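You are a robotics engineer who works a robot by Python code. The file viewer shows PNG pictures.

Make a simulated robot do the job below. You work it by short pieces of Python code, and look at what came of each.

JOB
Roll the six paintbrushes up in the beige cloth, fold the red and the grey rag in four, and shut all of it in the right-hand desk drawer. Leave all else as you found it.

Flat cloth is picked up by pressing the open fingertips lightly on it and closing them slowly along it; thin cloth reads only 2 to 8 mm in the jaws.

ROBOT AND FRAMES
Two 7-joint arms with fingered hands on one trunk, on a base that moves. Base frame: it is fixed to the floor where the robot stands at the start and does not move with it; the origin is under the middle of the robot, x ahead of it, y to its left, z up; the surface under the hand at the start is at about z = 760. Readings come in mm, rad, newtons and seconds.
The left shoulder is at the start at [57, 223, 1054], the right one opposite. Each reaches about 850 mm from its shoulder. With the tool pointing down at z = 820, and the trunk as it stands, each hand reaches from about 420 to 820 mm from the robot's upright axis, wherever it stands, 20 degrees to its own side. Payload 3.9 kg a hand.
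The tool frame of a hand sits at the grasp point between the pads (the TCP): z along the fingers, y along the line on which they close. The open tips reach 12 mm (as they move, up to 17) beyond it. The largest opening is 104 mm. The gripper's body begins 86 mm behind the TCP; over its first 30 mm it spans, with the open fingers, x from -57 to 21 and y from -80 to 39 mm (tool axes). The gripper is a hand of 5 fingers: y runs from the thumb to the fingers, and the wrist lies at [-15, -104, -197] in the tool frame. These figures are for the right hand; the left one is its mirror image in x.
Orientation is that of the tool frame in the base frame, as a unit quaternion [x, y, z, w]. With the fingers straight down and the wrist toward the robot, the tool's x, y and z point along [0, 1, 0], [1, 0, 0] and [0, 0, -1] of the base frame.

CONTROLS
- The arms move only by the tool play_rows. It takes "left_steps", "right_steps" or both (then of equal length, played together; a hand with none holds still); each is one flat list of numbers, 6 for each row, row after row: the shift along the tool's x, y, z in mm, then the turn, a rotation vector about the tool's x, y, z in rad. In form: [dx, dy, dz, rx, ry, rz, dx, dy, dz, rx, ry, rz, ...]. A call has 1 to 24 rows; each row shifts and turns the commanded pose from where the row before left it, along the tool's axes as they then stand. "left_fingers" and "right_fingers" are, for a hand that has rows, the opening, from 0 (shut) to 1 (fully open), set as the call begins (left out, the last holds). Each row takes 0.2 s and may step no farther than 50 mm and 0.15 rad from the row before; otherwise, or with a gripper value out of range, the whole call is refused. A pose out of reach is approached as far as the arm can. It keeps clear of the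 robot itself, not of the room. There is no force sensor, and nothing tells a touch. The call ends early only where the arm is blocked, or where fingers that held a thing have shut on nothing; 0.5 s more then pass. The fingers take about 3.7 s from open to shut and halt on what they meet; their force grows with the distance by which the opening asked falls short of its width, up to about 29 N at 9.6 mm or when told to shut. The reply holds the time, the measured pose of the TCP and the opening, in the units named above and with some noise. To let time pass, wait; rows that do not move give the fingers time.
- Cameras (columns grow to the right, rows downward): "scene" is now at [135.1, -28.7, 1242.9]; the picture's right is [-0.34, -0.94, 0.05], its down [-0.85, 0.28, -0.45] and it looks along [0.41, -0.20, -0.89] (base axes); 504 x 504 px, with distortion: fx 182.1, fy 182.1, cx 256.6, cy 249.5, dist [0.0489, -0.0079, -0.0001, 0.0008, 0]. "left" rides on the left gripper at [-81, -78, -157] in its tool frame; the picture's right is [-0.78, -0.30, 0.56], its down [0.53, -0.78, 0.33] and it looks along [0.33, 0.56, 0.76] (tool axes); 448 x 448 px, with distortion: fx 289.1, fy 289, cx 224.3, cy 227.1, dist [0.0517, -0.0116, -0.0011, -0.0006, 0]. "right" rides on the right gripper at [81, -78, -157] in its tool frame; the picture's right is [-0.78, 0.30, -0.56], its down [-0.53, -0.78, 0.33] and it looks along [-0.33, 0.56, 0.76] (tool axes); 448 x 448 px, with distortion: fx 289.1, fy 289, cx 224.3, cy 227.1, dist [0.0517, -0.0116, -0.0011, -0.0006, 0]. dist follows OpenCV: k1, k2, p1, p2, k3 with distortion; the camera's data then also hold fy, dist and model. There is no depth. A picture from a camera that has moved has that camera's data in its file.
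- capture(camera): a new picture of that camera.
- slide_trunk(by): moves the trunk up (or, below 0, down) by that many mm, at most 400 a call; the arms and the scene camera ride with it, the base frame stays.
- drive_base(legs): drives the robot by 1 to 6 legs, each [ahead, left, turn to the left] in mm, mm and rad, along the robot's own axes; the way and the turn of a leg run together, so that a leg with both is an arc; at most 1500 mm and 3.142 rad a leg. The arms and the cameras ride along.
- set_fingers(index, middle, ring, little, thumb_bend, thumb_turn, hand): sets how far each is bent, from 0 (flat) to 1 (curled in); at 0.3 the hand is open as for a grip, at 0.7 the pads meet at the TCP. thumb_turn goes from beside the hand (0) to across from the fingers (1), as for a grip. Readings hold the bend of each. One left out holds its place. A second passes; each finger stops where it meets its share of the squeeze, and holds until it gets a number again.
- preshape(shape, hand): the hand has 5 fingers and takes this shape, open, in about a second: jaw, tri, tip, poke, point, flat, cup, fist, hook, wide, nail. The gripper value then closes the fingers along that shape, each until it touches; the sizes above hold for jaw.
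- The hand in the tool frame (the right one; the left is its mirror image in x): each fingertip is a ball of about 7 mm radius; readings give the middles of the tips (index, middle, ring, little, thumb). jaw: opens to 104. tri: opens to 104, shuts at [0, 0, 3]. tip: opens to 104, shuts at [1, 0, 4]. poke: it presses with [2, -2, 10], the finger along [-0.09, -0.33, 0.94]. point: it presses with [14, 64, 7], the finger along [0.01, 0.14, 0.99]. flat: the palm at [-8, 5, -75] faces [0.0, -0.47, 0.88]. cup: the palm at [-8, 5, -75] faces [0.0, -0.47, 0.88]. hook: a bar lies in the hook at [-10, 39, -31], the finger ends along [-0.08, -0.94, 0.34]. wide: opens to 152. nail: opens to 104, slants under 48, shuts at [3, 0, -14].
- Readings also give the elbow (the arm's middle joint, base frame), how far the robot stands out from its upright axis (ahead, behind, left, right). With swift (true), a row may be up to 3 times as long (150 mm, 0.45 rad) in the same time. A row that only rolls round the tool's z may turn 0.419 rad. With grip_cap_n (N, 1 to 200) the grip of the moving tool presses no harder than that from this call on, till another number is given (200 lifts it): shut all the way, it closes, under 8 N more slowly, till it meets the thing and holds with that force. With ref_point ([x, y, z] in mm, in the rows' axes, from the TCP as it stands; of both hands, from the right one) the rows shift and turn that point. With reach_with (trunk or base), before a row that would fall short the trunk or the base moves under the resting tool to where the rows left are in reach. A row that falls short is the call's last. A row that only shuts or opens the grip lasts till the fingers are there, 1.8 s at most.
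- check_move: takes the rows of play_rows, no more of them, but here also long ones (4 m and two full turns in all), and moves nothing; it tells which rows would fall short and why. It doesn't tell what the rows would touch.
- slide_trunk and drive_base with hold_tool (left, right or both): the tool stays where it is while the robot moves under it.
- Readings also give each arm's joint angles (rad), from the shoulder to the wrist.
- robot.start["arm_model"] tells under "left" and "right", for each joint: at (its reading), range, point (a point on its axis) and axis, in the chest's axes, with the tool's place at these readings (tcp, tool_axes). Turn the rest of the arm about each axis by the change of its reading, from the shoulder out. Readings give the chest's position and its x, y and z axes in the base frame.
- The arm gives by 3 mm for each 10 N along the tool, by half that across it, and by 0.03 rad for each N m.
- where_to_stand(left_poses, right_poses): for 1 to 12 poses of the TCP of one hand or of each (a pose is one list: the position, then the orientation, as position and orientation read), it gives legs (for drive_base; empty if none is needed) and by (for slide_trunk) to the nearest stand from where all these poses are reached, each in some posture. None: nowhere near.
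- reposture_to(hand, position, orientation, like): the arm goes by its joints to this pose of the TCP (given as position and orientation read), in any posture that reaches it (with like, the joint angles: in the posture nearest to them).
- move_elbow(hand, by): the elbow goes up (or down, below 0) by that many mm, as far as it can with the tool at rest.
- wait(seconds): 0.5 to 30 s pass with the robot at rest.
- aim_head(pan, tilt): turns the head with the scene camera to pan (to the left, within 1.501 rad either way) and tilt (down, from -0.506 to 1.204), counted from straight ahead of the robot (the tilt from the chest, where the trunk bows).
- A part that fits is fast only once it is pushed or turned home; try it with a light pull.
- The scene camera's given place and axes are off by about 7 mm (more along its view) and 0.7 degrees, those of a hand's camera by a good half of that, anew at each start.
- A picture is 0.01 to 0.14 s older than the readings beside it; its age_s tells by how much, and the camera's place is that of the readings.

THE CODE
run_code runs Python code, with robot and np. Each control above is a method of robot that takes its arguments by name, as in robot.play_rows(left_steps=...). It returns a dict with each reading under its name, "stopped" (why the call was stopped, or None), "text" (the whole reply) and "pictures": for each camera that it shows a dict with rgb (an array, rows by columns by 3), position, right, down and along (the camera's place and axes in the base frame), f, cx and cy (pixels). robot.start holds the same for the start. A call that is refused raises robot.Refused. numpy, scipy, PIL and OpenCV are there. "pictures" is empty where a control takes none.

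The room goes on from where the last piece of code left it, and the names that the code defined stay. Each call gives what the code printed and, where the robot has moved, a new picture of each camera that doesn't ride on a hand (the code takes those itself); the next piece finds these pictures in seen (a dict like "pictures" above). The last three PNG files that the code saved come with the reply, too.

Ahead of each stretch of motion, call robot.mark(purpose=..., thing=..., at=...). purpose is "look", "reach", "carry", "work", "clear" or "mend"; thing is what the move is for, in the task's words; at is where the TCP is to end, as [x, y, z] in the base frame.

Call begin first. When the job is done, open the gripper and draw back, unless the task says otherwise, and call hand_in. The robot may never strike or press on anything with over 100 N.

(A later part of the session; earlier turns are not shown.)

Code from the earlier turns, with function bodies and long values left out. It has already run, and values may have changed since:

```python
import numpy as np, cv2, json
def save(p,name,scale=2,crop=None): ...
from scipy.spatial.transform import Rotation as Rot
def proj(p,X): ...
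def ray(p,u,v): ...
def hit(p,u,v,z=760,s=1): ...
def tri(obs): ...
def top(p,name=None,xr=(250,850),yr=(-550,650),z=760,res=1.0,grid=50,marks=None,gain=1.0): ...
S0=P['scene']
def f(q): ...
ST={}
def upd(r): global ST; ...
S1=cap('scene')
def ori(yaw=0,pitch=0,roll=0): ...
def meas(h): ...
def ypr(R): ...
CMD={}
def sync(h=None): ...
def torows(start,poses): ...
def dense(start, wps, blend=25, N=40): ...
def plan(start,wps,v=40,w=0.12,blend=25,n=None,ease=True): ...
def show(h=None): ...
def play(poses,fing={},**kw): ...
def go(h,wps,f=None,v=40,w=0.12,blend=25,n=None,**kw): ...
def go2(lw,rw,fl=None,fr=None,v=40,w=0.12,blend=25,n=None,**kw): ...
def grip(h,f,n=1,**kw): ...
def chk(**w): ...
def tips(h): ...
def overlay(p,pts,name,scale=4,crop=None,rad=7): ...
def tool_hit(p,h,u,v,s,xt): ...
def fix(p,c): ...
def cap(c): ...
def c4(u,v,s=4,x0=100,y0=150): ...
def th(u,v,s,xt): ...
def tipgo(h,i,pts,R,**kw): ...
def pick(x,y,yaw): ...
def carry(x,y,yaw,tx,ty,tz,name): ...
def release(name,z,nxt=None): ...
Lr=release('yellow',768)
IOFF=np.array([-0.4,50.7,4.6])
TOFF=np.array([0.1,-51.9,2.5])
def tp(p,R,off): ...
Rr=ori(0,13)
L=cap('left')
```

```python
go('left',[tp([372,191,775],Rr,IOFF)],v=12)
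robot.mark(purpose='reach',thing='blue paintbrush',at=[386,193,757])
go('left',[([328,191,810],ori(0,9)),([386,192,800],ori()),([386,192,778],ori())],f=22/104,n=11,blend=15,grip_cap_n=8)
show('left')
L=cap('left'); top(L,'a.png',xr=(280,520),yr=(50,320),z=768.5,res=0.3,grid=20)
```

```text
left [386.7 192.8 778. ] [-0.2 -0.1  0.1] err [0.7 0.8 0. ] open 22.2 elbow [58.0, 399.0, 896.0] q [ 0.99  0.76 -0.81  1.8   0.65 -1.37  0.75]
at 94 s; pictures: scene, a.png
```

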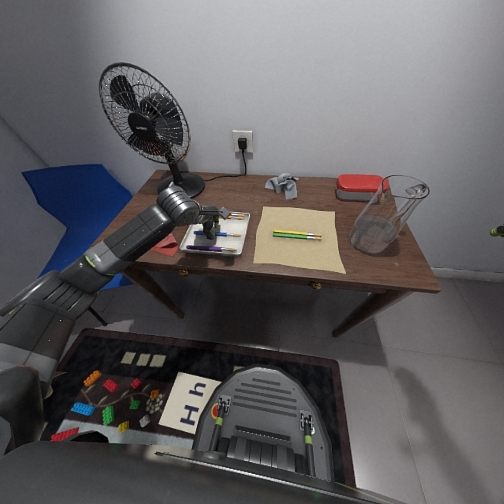

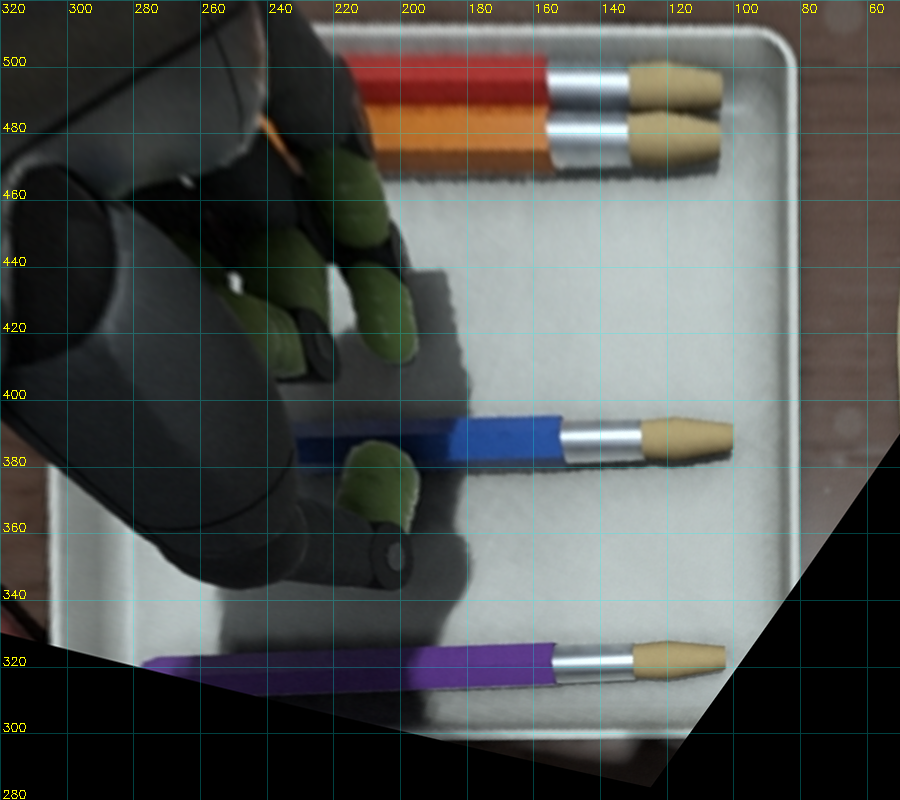

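```python
pick(387,190,1)
carry(387,190,1,394,-91.5,768,'blue')
Lr=release('blue',768)
top(Lr,'a.png',xr=(330,500),yr=(-220,20),z=767,res=0.3,grid=20)
robot.mark(purpose='reach',thing='purple paintbrush',at=[260,192,798])
go('left',[([375,-50,825],ori(0,2)),tp([308,172,812],Rr,IOFF),tp([308,191,786],Rr,IOFF)],f=88/104,v=[35,35,12],blend=30)
show('left'); print(ST['left_fingertips'][0],tips('left')[[0,4]])
L=cap('left'); top(L,'c.png',xr=(270,400),yr=(60,300),z=768.5,res=0.3,grid=10)
```

```text
left [387.3 190.4 756.8] [ 0.8 -0.1  0.1] err [0.3 0.4 1.8] open 22.9 elbow [55.0, 397.0, 891.0] q [ 0.97  0.75 -0.85  1.77  0.62 -1.33  0.78]
grip 10.7 [-3.0, 10.8, -13.8] [-3.5, -13.9, -15.2]
left [394.6 -91.6 779.6] [-0.2 -0.1  0.2] err [ 0.6 -0.1 -0.4] open 9.4 elbow [151.0, 183.0, 892.0] q [ 1.19  0.05 -1.08  1.43  0.35 -1.57  1.04]
left [394.7 -91.  767.8] [-0.2 -0.1  0.2] err [ 0.7  0.5 -0.2] open 9.1 elbow [150.0, 186.0, 890.0] q [ 1.18  0.06 -1.1   1.42  0.36 -1.54  1.06]
left [260.  192.  802.2] [ 0.  12.7  0.1] err [0.4 0.6 0.3] open 87.4 elbow [26.0, 432.9, 913.0] q [ 0.94  0.9  -0.74  2.14  0.9  -1.68  0.89]
[0.7, 51.3, 3.3] [[309.3 192.7 787.7]
 [208.5 191.8 811. ]]
at 106 s; pictures: scene, a.png, c.png
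```

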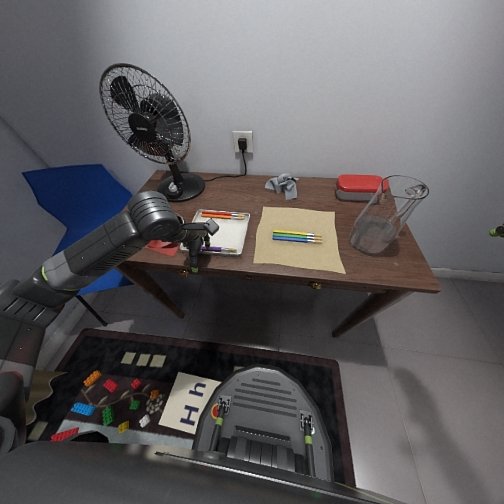

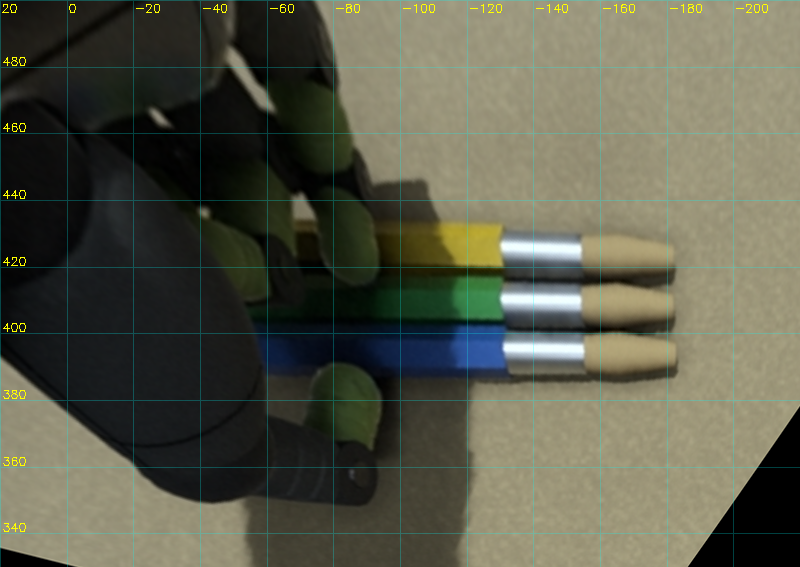

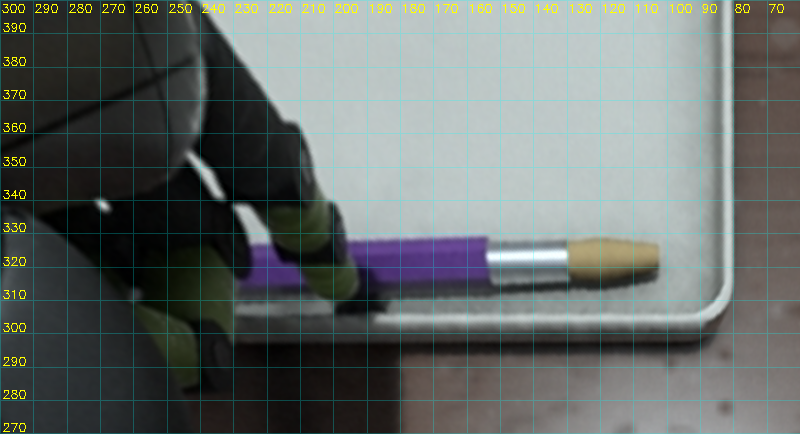

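```python
robot.mark(purpose='work',thing='purple paintbrush',at=[310,192,791])
go('left',[tp(p,Rr,IOFF) for p in [[308,191,780.3],[313,191,778],[320,191,775.3],[358,191,775]]],v=[5,3,5,12],blend=1)
show('left')
robot.mark(purpose='reach',thing='purple paintbrush',at=[372,192,757])
go('left',[([314,191,810],ori(0,9)),([373,192,800],ori()),([373,192,778],ori())],f=22/104,n=11,blend=15,grip_cap_n=8)
show('left')
L=cap('left'); top(L,'a.png',xr=(280,520),yr=(50,320),z=768.5,res=0.3,grid=20)
```

```text
left [309.7 192.2 790.6] [ 0.  12.9  0.1] err [ 0.1  0.8 -0.3] open 87.4 elbow [49.0, 412.0, 906.0] q [ 1.    0.81 -0.78  1.94  0.86 -1.63  0.79]
left [373.4 192.8 778. ] [-0.1 -0.2  0. ] err [0.4 0.8 0. ] open 21.9 elbow [49.0, 406.0, 896.0] q [ 0.96  0.78 -0.81  1.85  0.65 -1.38  0.77]
at 111 s; pictures: scene, a.png
```

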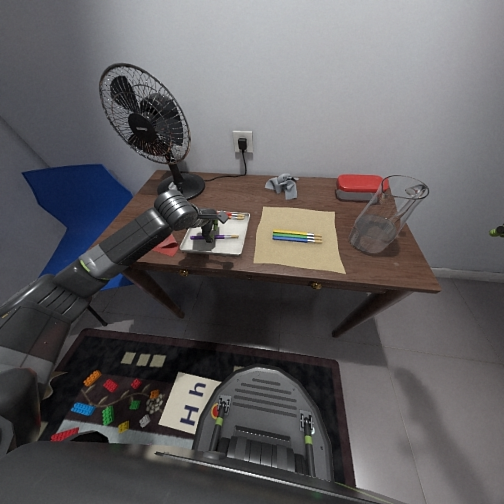

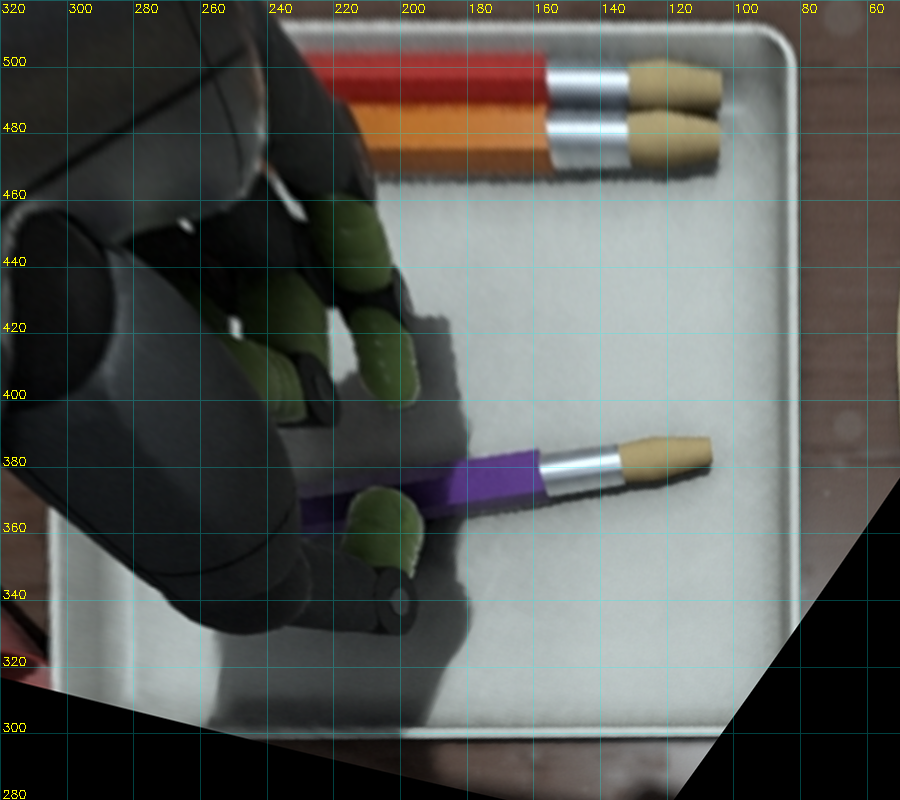

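```python
pick(370,196,9.5)
carry(370,196,9.5,401.5,-91.5,768,'purple')
Lr=release('purple',768)
top(Lr,'a.png',xr=(330,500),yr=(-220,20),z=770,res=0.3,grid=20)
Rt=ori(0,-15)
robot.mark(purpose='reach',thing='orange paintbrush',at=[540,192,798])
go('left',[([420,-50,830],ori(0,-2)),tp([489,172,812],Rt,TOFF),tp([489,192,789],Rt,TOFF)],f=88/104,v=[35,35,12],blend=30)
show('left'); print(ST['left_fingertips'][4],tips('left')[[0,4]])
L=cap('left'); top(L,'c.png',xr=(420,540),yr=(60,300),z=768.5,res=0.3,grid=10); overlay(L,tips('left')[[0,4]],'b.png',2)
```

```text
left [370.9 196.4 756.9] [ 9.7 -0.2 -0.1] err [0.9 0.4 1.9] open 22.4 elbow [48.0, 396.0, 882.0] q [ 0.92  0.75 -0.82  1.85  0.52 -1.44  0.94]
grip 10.9 [-3.1, 10.8, -13.4] [-3.1, -14.1, -15.8]
left [402.1 -91.3 780.6] [-0.2 -0.3  0.2] err [0.6 0.2 0.6] open 8.2 elbow [154.0, 183.0, 897.0] q [ 1.21  0.05 -1.09  1.4   0.37 -1.55  1.04]
left [402.1 -91.  767.9] [-0.2 -0.2  0.1] err [ 0.6  0.5 -0.1] open 8.2 elbow [151.0, 183.0, 891.0] q [ 1.19  0.05 -1.09  1.39  0.35 -1.52  1.04]
left [538.7 192.  805.2] [ -0.1 -15.   -0.2] err [0.2 0.1 0.4] open 89.4 elbow [118.0, 342.0, 915.0] q [ 1.18  0.55 -0.88  1.29  0.53 -0.99  0.62]
[-0.1, -51.6, 3.1] [[589.2 191.9 814.1]
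 [489.7 192.  788.8]]
at 124 s; pictures: scene, a.png, c.png, b.png
```

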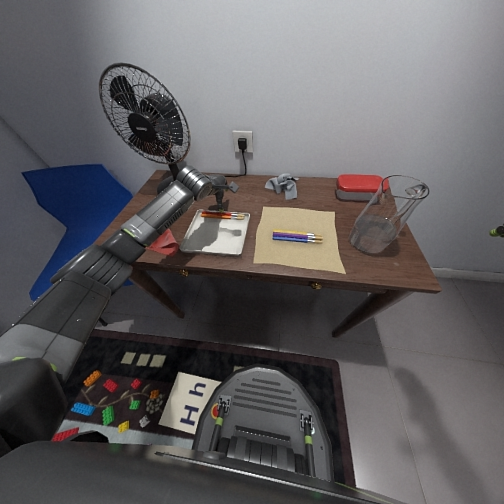

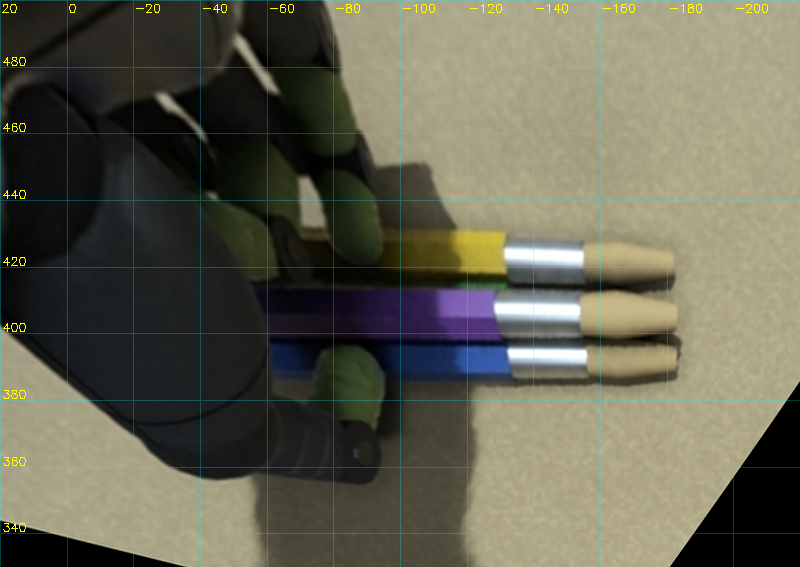

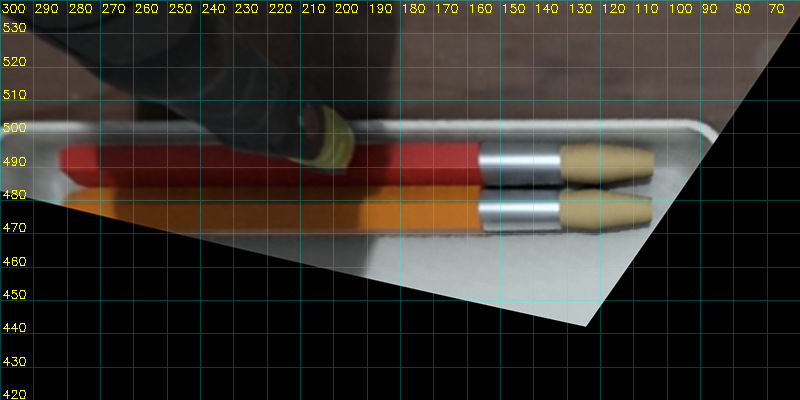

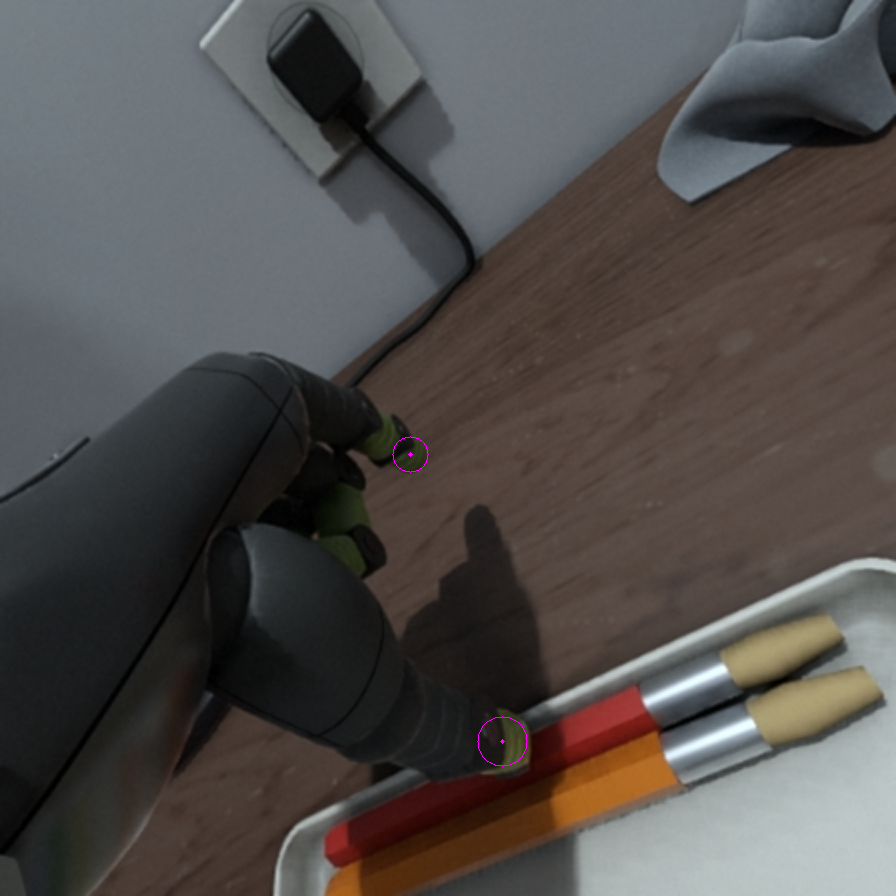

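```python
robot.mark(purpose='work',thing='orange paintbrush',at=[483,193,792])
go('left',[tp(p,Rt,TOFF) for p in [[487,193,782],[482.5,193,780.5],[475,193,776.5]]],v=[5,3,4],blend=1)
show('left'); print(tips('left')[[4]])
L=cap('left'); top(L,'c.png',xr=(420,540),yr=(60,300),z=768.5,res=0.3,grid=10)
```

```text
left [524.6 193.1 793.4] [  0.  -14.7  -0.1] err [0.1 0.2 1.1] open 88.6 elbow [108.0, 349.0, 906.0] q [ 1.14  0.58 -0.87  1.35  0.51 -1.    0.65]
[[474.  192.6 777.6]]
at 126 s; pictures: scene, c.png
```

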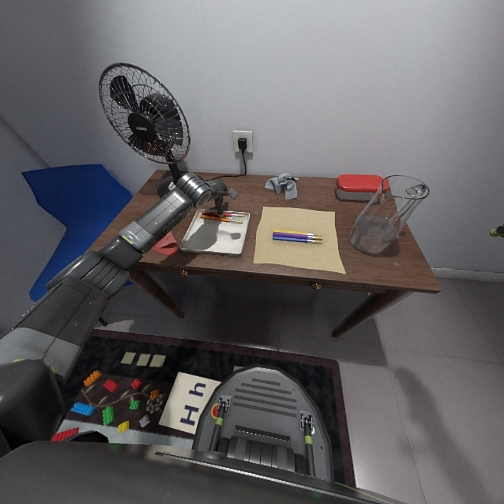

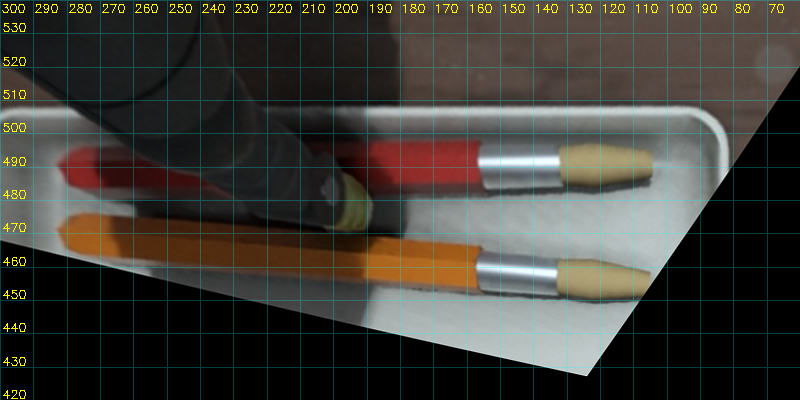

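```python
go('left',[tp([470,195,777.7],Rt,TOFF),tp([435,197,777.5],Rt,TOFF)],v=12,blend=2)
show('left')
robot.mark(purpose='reach',thing='orange paintbrush',at=[422,194,757])
go('left',[([480,196,812],ori(0,-10)),([422,194,800],ori()),([422,194,778],ori())],f=22/104,n=11,blend=15,grip_cap_n=8)
show('left')
L=cap('left'); top(L,'a.png',xr=(280,520),yr=(50,320),z=768.5,res=0.3,grid=20)
```

```text
left [484.4 197.4 793.7] [  0.  -15.1  -0.2] err [-0.1  0.5  0.4] open 88.3 elbow [81.0, 376.0, 897.0] q [ 1.05  0.67 -0.85  1.56  0.48 -1.06  0.72]
left [422.8 194.3 778.1] [ 0.  -0.1 -0.2] err [0.8 0.3 0.1] open 22.6 elbow [79.0, 387.0, 907.0] q [ 1.08  0.71 -0.87  1.64  0.68 -1.31  0.7 ]
at 130 s; pictures: scene, a.png
```

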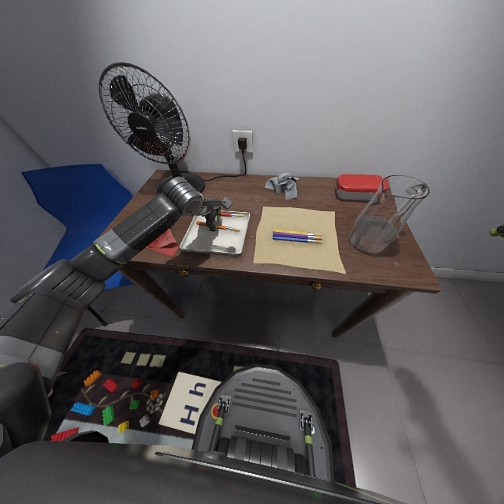

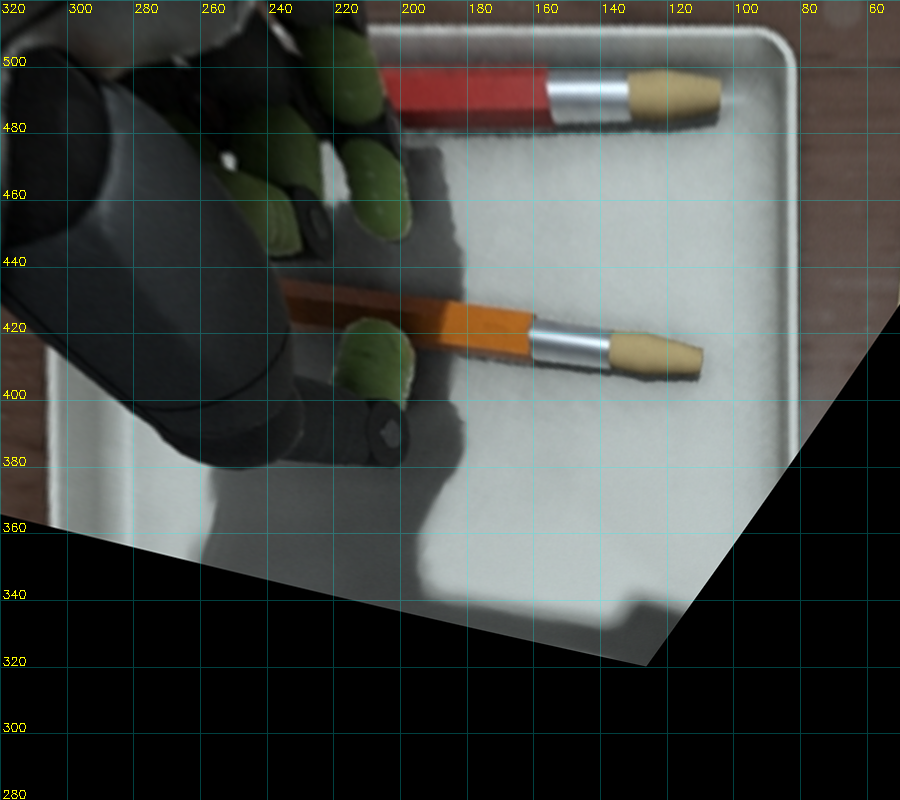

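```python
pick(424,199,-8)
carry(424,199,-8,417,-91.5,778,'orange')
Lr=release('orange',778)
top(Lr,'a.png',xr=(330,500),yr=(-220,20),z=775,res=0.3,grid=20)
robot.mark(purpose='reach',thing='red paintbrush',at=[550,196,800])
go('left',[([435,-50,835],ori(0,-2)),tp([500,176,812],Rt,TOFF),tp([500.5,196,789],Rt,TOFF)],f=88/104,v=[35,35,12],blend=30)
show('left'); print(ST['left_fingertips'][4],tips('left')[[0,4]])
L=cap('left'); top(L,'c.png',xr=(440,540),yr=(60,300),z=773,res=0.3,grid=10)
```

```text
left [425.1 199.8 756.7] [-7.7 -0.2  0. ] err [1.1 0.8 1.7] open 22.7 elbow [71.0, 392.0, 903.0] q [ 1.05  0.73 -0.87  1.59  0.76 -1.19  0.53]
grip 11.4 [-2.9, 12.4, -13.5] [-1.7, -13.4, -16.4]
left [417.5 -91.9 789.7] [ 0.2 -0.2  0.1] err [ 0.5 -0.4 -0.3] open 9.0 elbow [161.0, 178.0, 911.0] q [ 1.25  0.04 -1.1   1.33  0.41 -1.52  1.03]
left [417.5 -91.9 778.2] [ 0.2 -0.2 -0. ] err [ 0.5 -0.4  0.2] open 8.8 elbow [158.0, 179.0, 906.0] q [ 1.24  0.04 -1.1   1.32  0.39 -1.5   1.03]
left [550.6 195.8 805.6] [ -0.2 -15.    0.2] err [ 0.6 -0.1  0.8] open 88.5 elbow [125.0, 339.0, 925.0] q [ 1.23  0.54 -0.93  1.22  0.56 -0.95  0.61]
[-0.3, -51.8, 2.9] [[601.  194.7 814.8]
 [501.3 195.7 789.4]]
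at 142 s; pictures: scene, a.png, c.png
```

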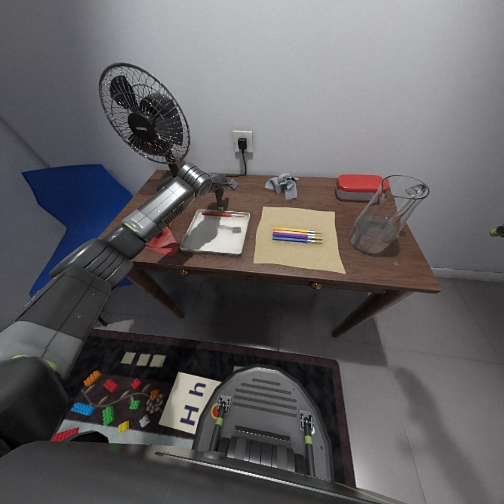

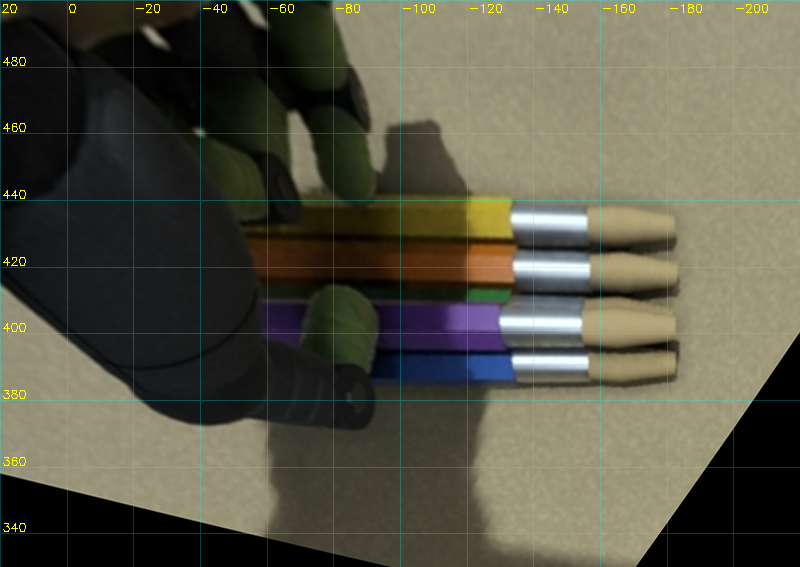

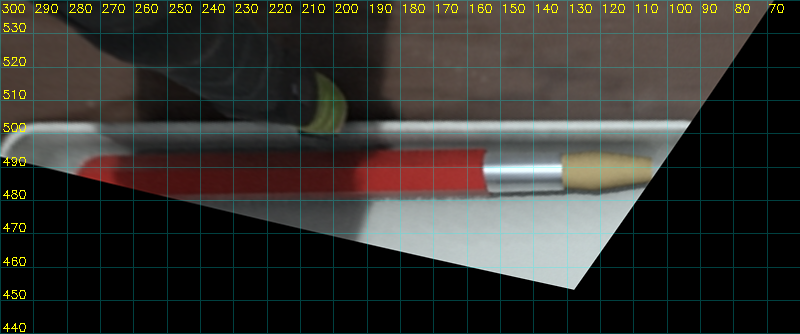

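```python
robot.mark(purpose='work',thing='red paintbrush',at=[492,197,794])
go('left',[tp(p,Rt,TOFF) for p in [[498.5,197,783.3],[494,197,781],[488,197,777.7]]],v=[5,3,4],blend=1)
show('left'); print(tips('left')[[4]])
L=cap('left'); top(L,'c.png',xr=(440,540),yr=(60,300),z=773,res=0.3,grid=10)
```

```text
left [539.3 196.4 801.7] [ -0.2 -15.    0. ] err [ 1.8 -0.5  8.2] open 88.5 elbow [118.0, 346.0, 920.0] q [ 1.2   0.56 -0.92  1.27  0.55 -0.96  0.63]
[[490.  196.2 785.5]]
at 144 s; pictures: scene, c.png
```

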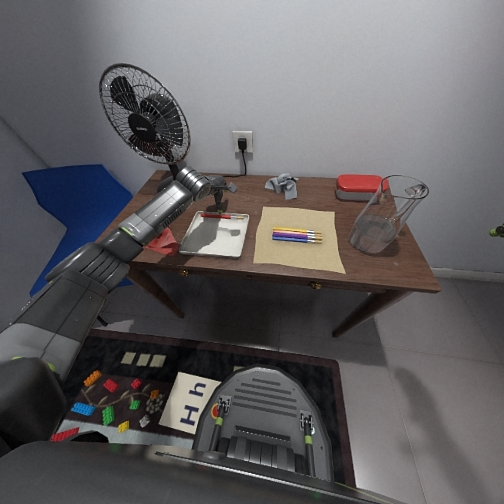

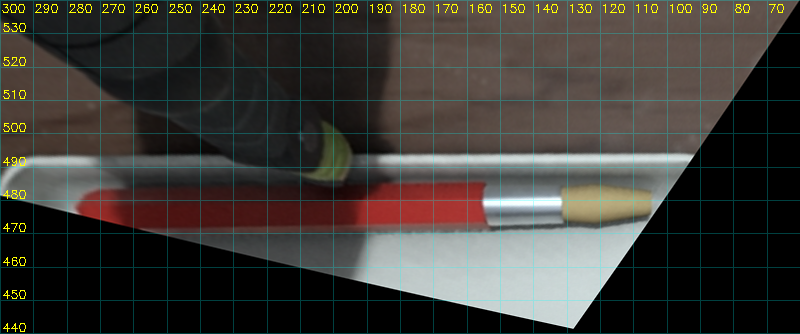

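```python
robot.mark(purpose='mend',thing='tray',at=[549,197,800])
go('left',[tp([492,197,782.5],Rt,TOFF),tp([500.5,197,783],Rt,TOFF)],v=4,blend=1)
show('left'); print(tips('left')[[4]])
Rt2=ori(0,-33)
robot.mark(purpose='reach',thing='red paintbrush',at=[539,197,815])
go('left',[tp([500,197,791],ori(0,-19),TOFF),tp([496,197,788],Rt2,TOFF)],v=6,blend=2)
show('left'); print(tips('left')[[4]])
L=cap('left'); top(L,'c.png',xr=(440,540),yr=(60,300),z=773,res=0.3,grid=10); overlay(L,tips('left')[[4]],'b.png',5,(170,290,370,430))
```

```text
left [550.  197.1 801.7] [ -0.1 -14.6   0.2] err [0.  0.2 2.9] open 86.2 elbow [125.0, 337.0, 923.0] q [ 1.23  0.54 -0.92  1.21  0.56 -0.94  0.6 ]
[[499.1 198.  786.6]]
left [538.  197.  819.5] [ -0.2 -33.    0.1] err [-0.2  0.1  1.1] open 89.8 elbow [82.0, 365.0, 887.0] q [ 1.03  0.63 -0.85  1.47  0.14 -0.77  0.91]
[[496.3 197.5 787.7]]
at 148 s; pictures: scene, c.png, b.png
```

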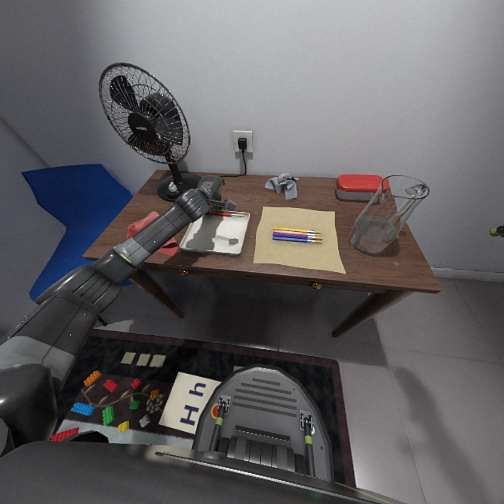

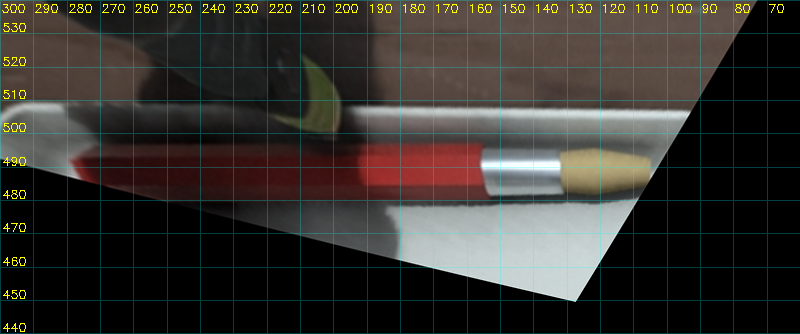

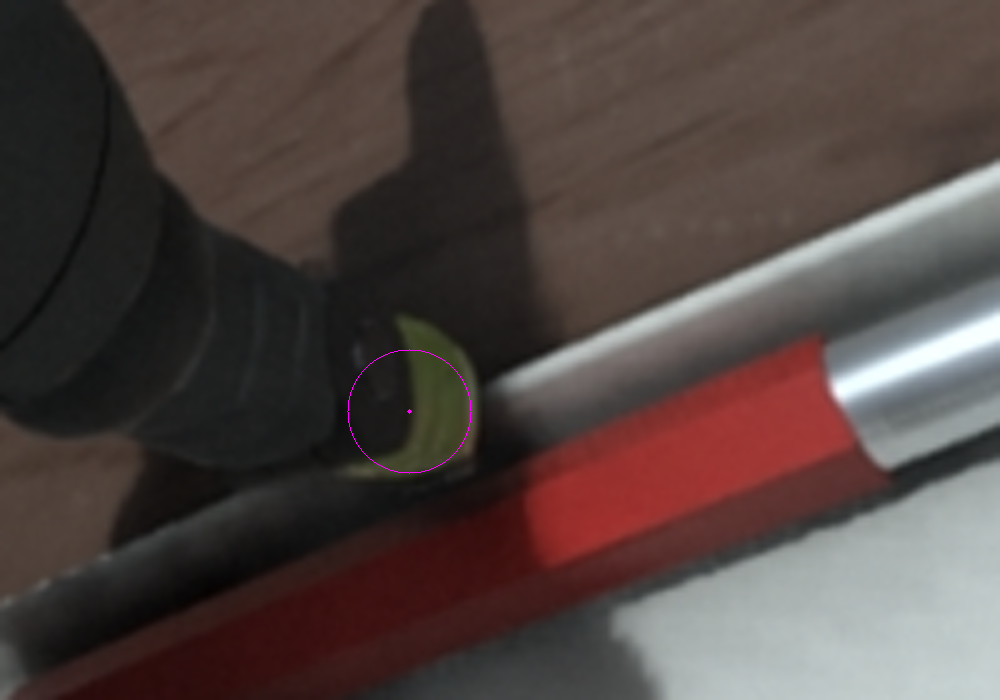

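```python
robot.mark(purpose='work',thing='red paintbrush',at=[490,197,808])
go('left',[tp(p,Rt2,TOFF) for p in [[495.5,197,785.5],[493,197,783.3],[489,197,781]]],v=2.5,blend=1)
show('left'); print(tips('left')[[4]])
L=cap('left'); top(L,'c.png',xr=(440,540),yr=(60,300),z=773,res=0.3,grid=10); overlay(L,tips('left')[[4]],'b.png',5,(170,290,370,430))
```

```text
left [531.7 196.7 811.8] [  0.  -32.9   0. ] err [ 0.5 -0.2  0.4] open 86.6 elbow [78.0, 367.0, 882.0] q [ 1.    0.64 -0.85  1.49  0.13 -0.77  0.92]
[[488.  196.4 781.4]]
at 149 s; pictures: scene, c.png, b.png
```

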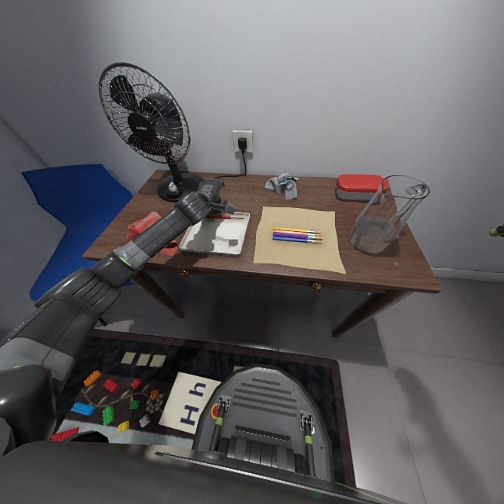

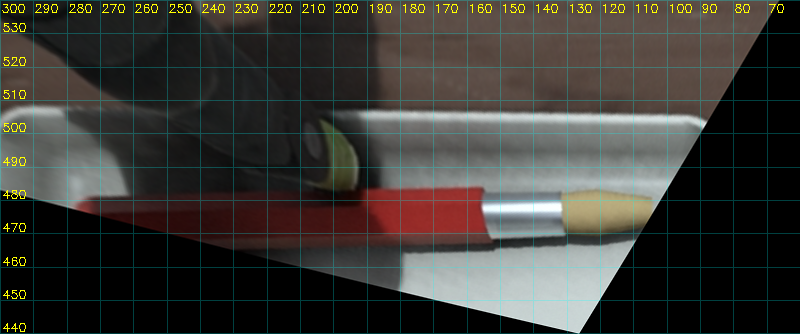

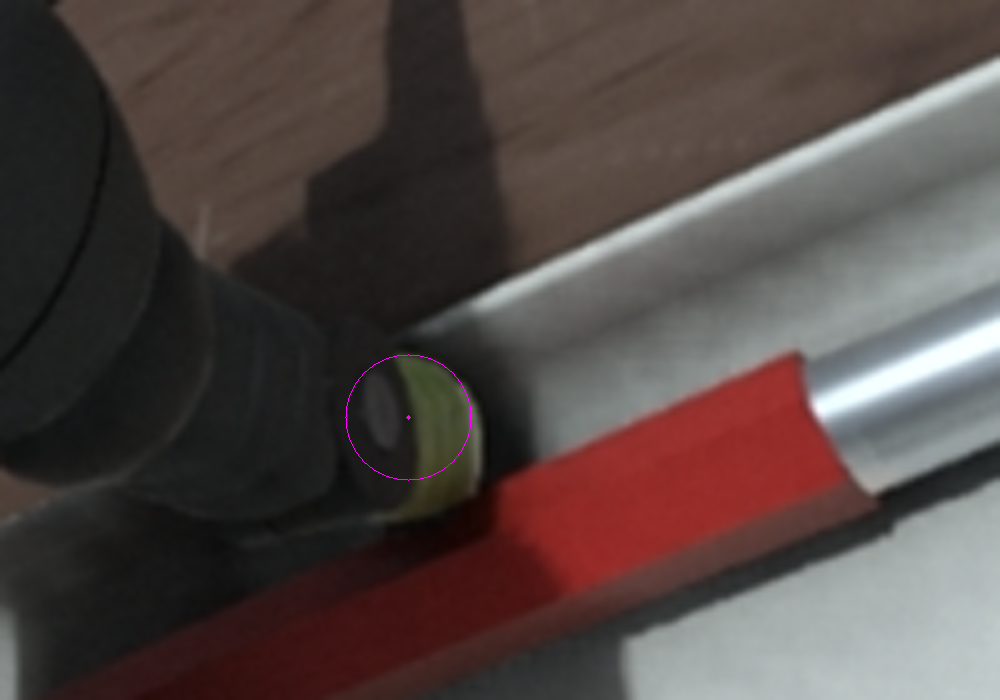

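```python
go('left',[tp([480,198,779],ori(0,-30),TOFF),tp([462,198,778.5],ori(0,-22),TOFF),tp([443,198,778],Rt,TOFF)],v=12,blend=2)
show('left')
robot.mark(purpose='reach',thing='red paintbrush',at=[430,194,757])
go('left',[([488,196,812],ori(0,-10)),([430,195,800],ori()),([430,195,778],ori())],f=22/104,n=11,blend=15,grip_cap_n=8)
show('left')
L=cap('left'); top(L,'a.png',xr=(280,520),yr=(50,320),z=768.5,res=0.3,grid=20)
```

```text
left [492.5 197.7 794.5] [ -0.1 -15.2   0.3] err [ 0.  -0.2  0.7] open 87.8 elbow [88.0, 376.0, 906.0] q [ 1.1   0.67 -0.9   1.52  0.49 -1.03  0.74]
left [431.  194.7 778.2] [ 0.  -0.2  0. ] err [ 1.  -0.3  0.2] open 22.2 elbow [84.0, 387.0, 916.0] q [ 1.13  0.72 -0.93  1.6   0.71 -1.28  0.71]
at 153 s; pictures: scene, a.png
```

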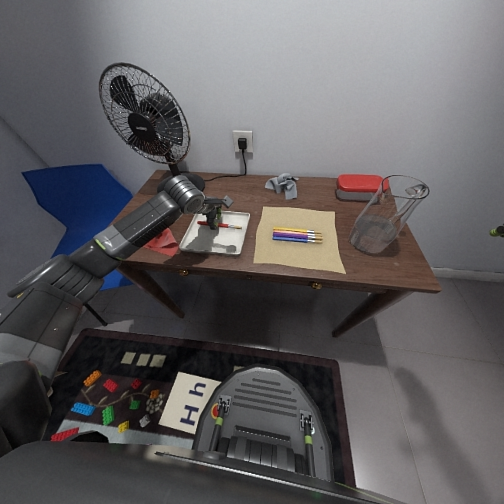

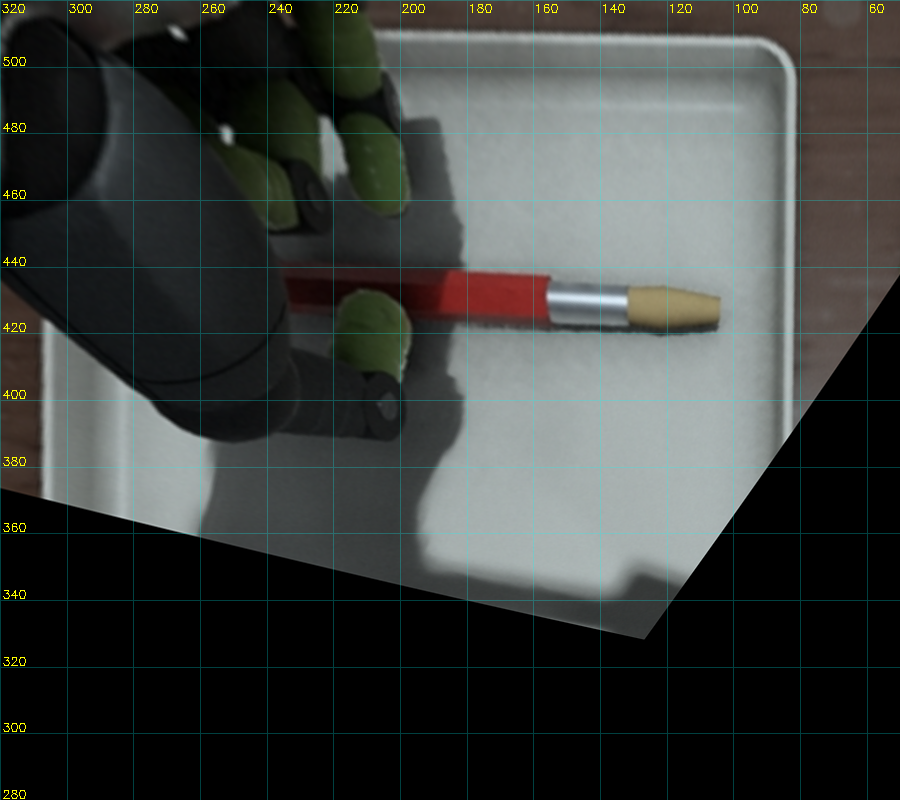

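```python
pick(431,194,-3)
carry(431,194,-3,416.5,-91.5,777,'red')
Lr=release('red',777)
top(Lr,'a.png',xr=(330,500),yr=(-220,20),z=772,res=0.3,grid=20)
L=cap('left'); save(L,'b.png',2)
```

```text
left [431.7 193.7 756.4] [-3.  -0.1  0.1] err [ 0.7 -0.3  1.4] open 22.2 elbow [80.0, 386.0, 909.0] q [ 1.09  0.71 -0.94  1.57  0.71 -1.21  0.65]
grip 12.0 [-2.8, 11.9, -14.5] [-2.5, -14.4, -15.7]
left [417.3 -91.9 788.6] [-0.2 -0.2  0. ] err [ 0.8 -0.4 -0.4] open 8.6 elbow [164.0, 183.0, 917.0] q [ 1.28  0.05 -1.13  1.33  0.44 -1.5   1.05]
left [416.9 -92.2 777.2] [-0.2 -0.1 -0.1] err [ 0.4 -0.7  0.2] open 8.6 elbow [162.0, 183.0, 912.0] q [ 1.26  0.05 -1.14  1.33  0.43 -1.48  1.06]
at 163 s; pictures: scene, a.png, b.png
```

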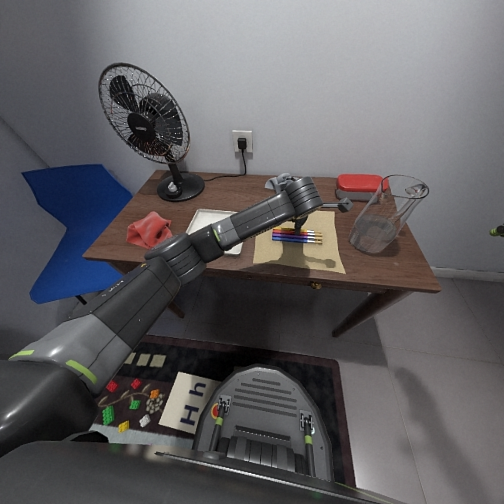

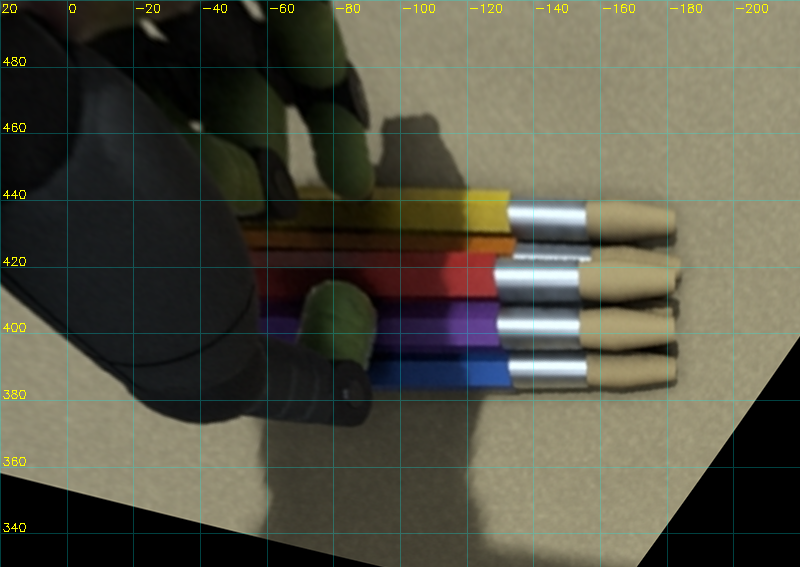

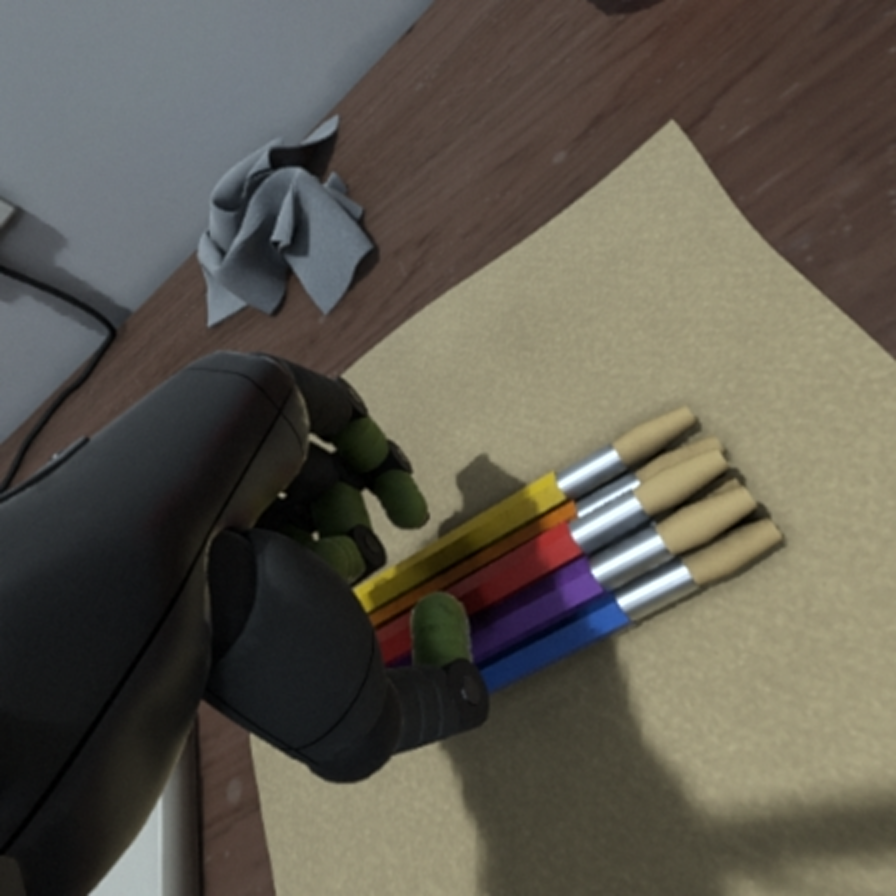

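```python
AM=robot.start['arm_model']
def fk(h,q=None):
    m=AM[h]; q=np.array(ST[h+'_joint angles'] if q is None else q); d=q-np.array(m['at'])
    pts=[np.array(p,float) for p in m['point']]+[np.array(m['tcp'],float)]; ax=[np.array(a,float) for a in m['axis']]; T=np.array(m['tool_axes'],float)
    for i in range(7):
        R=Rot.from_rotvec(ax[i]/np.linalg.norm(ax[i])*d[i])
        for j in range(i+1,8): pts[j]=pts[i]+R.apply(pts[j]-pts[i])
        for j in range(i+1,7): ax[j]=R.apply(ax[j])
        T=R.apply(T)
    C=np.array(ST['chest axes']); c=np.array(ST['chest position'])
    return np.array([c+p@C for p in pts])
JUG=np.array([417,-321.])
def jugclr(h='right'):
    P_=fk(h); seg=np.concatenate([np.linspace(P_[i],P_[i+1],12) for i in (3,4,5,6)])
    dr=np.maximum(np.linalg.norm(seg[:,:2]-JUG,axis=1)-62,0); dz=np.maximum(seg[:,2]-980,0)
    d=np.hypot(dr,dz); i=d.argmin(); return round(d[i]-45),np.round(seg[i])
print(np.round(fk('left'))); print(np.round(fk('right'))); print(jugclr())
print('spout',tri([(S0,2*(280+235/6),2*(130+258/6),2),(S1,768,372,2)]))
def orp(yaw,pitch): return Rot.from_euler('y',pitch,degrees=True)*ori(yaw)
sync('right')
chk(left=[([400,-60,830],ori(-8)),([315,22,810],ori(-35)),([315,22,778],ori(-35)),([295,35,778],ori(-35)),([340,35,840],orp(-35,10)),([390,35,800],orp(-35,30))],
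    right=[([190,-330,930],ori(2)),([240,-190,860],ori(5)),([318,-160,778],ori(5)),([295,-160,778],ori(5)),([340,-160,840],orp(5,10)),([390,-160,800],orp(5,30))])
S=cap('scene'); save(S,'a.png',6,(330,160,450,270))
```

```text
[[-129.  114. 1053.]
 [-129.  184. 1053.]
 [ -40.  189. 1010.]
 [ 171.  182.  919.]
 [ 229.  104.  935.]
 [ 316.  -74.  991.]
 [ 349.  -74.  947.]
 [ 420.  -90.  794.]]
[[-129. -193. 1053.]
 [-129. -263. 1053.]
 [-145. -353. 1088.]
 [-163. -566. 1173.]
 [ -66. -544. 1174.]
 [ 122. -463. 1159.]
 [ 155. -463. 1114.]
 [ 225. -448.  961.]]
(123, array([ 225., -448.,  961.]))
spout (array([ 339.34613449, -229.45493212, 1025.225562  ]), [0.5998459815641037, 0.599845981564202])
every row is in reach
left fingertips at the last pose, as now bent (base frame): [[410.0, 23.0, 804.0], [416.0, 44.0, 840.0], [426.0, 60.0, 844.0], [434.0, 70.0, 847.0], [383.0, 45.0, 822.0]]
right fingertips at the last pose, as now bent (base frame): [[437.0, -148.0, 768.0], [439.0, -165.0, 766.0], [442.0, -182.0, 769.0], [451.0, -197.0, 786.0], [337.0, -164.0, 827.0]]
at 163 s; pictures: scene, a.png
```

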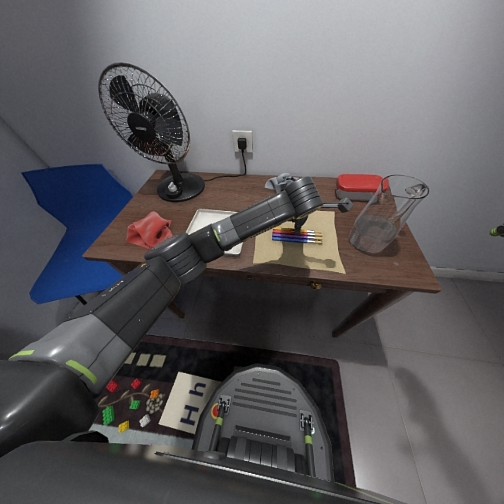

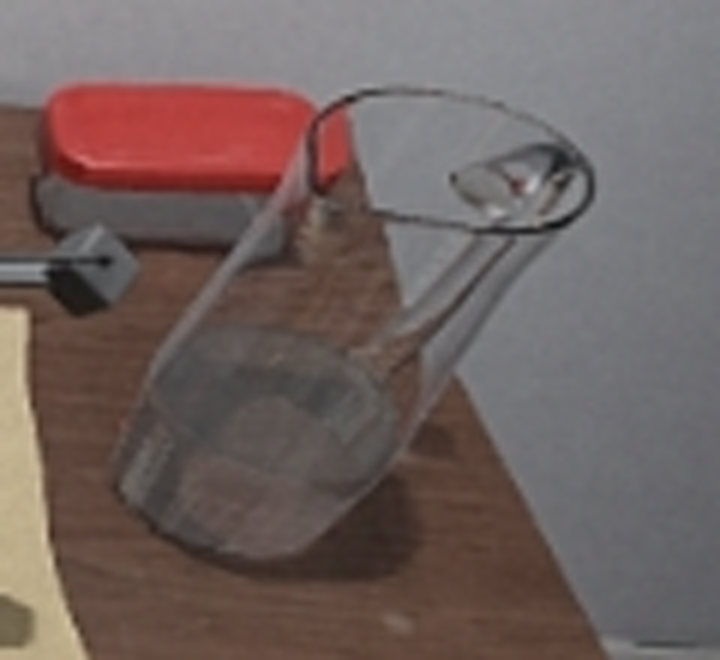

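```python
robot.mark(purpose='reach',thing='near edge of the beige cloth',at=[316,22,778])
upd(robot.preshape(shape='tri',hand='left')); upd(robot.preshape(shape='tri',hand='right'))
go2([([405,-65,835],ori(-8)),([316,24,822],ori(-35)),([316,24,797],ori(-35))],
    [([190,-330,930],ori(2)),([250,-185,850],ori(5)),([318,-160,797],ori(5))],fl=36/104,fr=36/104,v=35,blend=50,grip_cap_n=15)
show(); print(jugclr()); print(tips('left')[[0,1,4]],tips('right')[[0,1,4]])
L=cap('left'); Rp=cap('right')
overlay(Rp,tips('right')[[0,1,4]],'a.png',4,(140,170,340,400))
i1=top(L,'b.png',xr=(240,460),yr=(-120,100),z=762,res=0.3,grid=20,marks=tips('left')[[0,1,4]])
i2=top(Rp,'c.png',xr=(240,460),yr=(-260,-40),z=762,res=0.3,grid=20,marks=tips('right')[[0,1,4]])
```

```text
left [315.6  24.6 797.1] [-35.1   0.1  -0.1] err [-0.4  0.6  0.1] open 35.0 elbow [102.0, 353.0, 902.0] q [ 1.13  0.6  -1.02  1.95  0.83 -1.33  0.52]
right [ 318.  -159.3  797.3] [ 5.1  0.2 -0.1] err [0.  0.7 0.3] open 34.2 elbow [132.0, -428.0, 1149.0] q [-1.02  2.57  0.88  2.04  0.89 -0.94  1.69]
(82, array([ 321., -158.,  790.]))
[[331.5   3.  793.7]
 [341.   17.  793.5]
 [293.9  39.7 794.2]] [[ 341.6 -148.8  793.2]
 [ 343.6 -166.3  793.6]
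 [ 292.2 -162.1  794.3]]
at 168 s; pictures: scene, a.png, b.png, c.png
```

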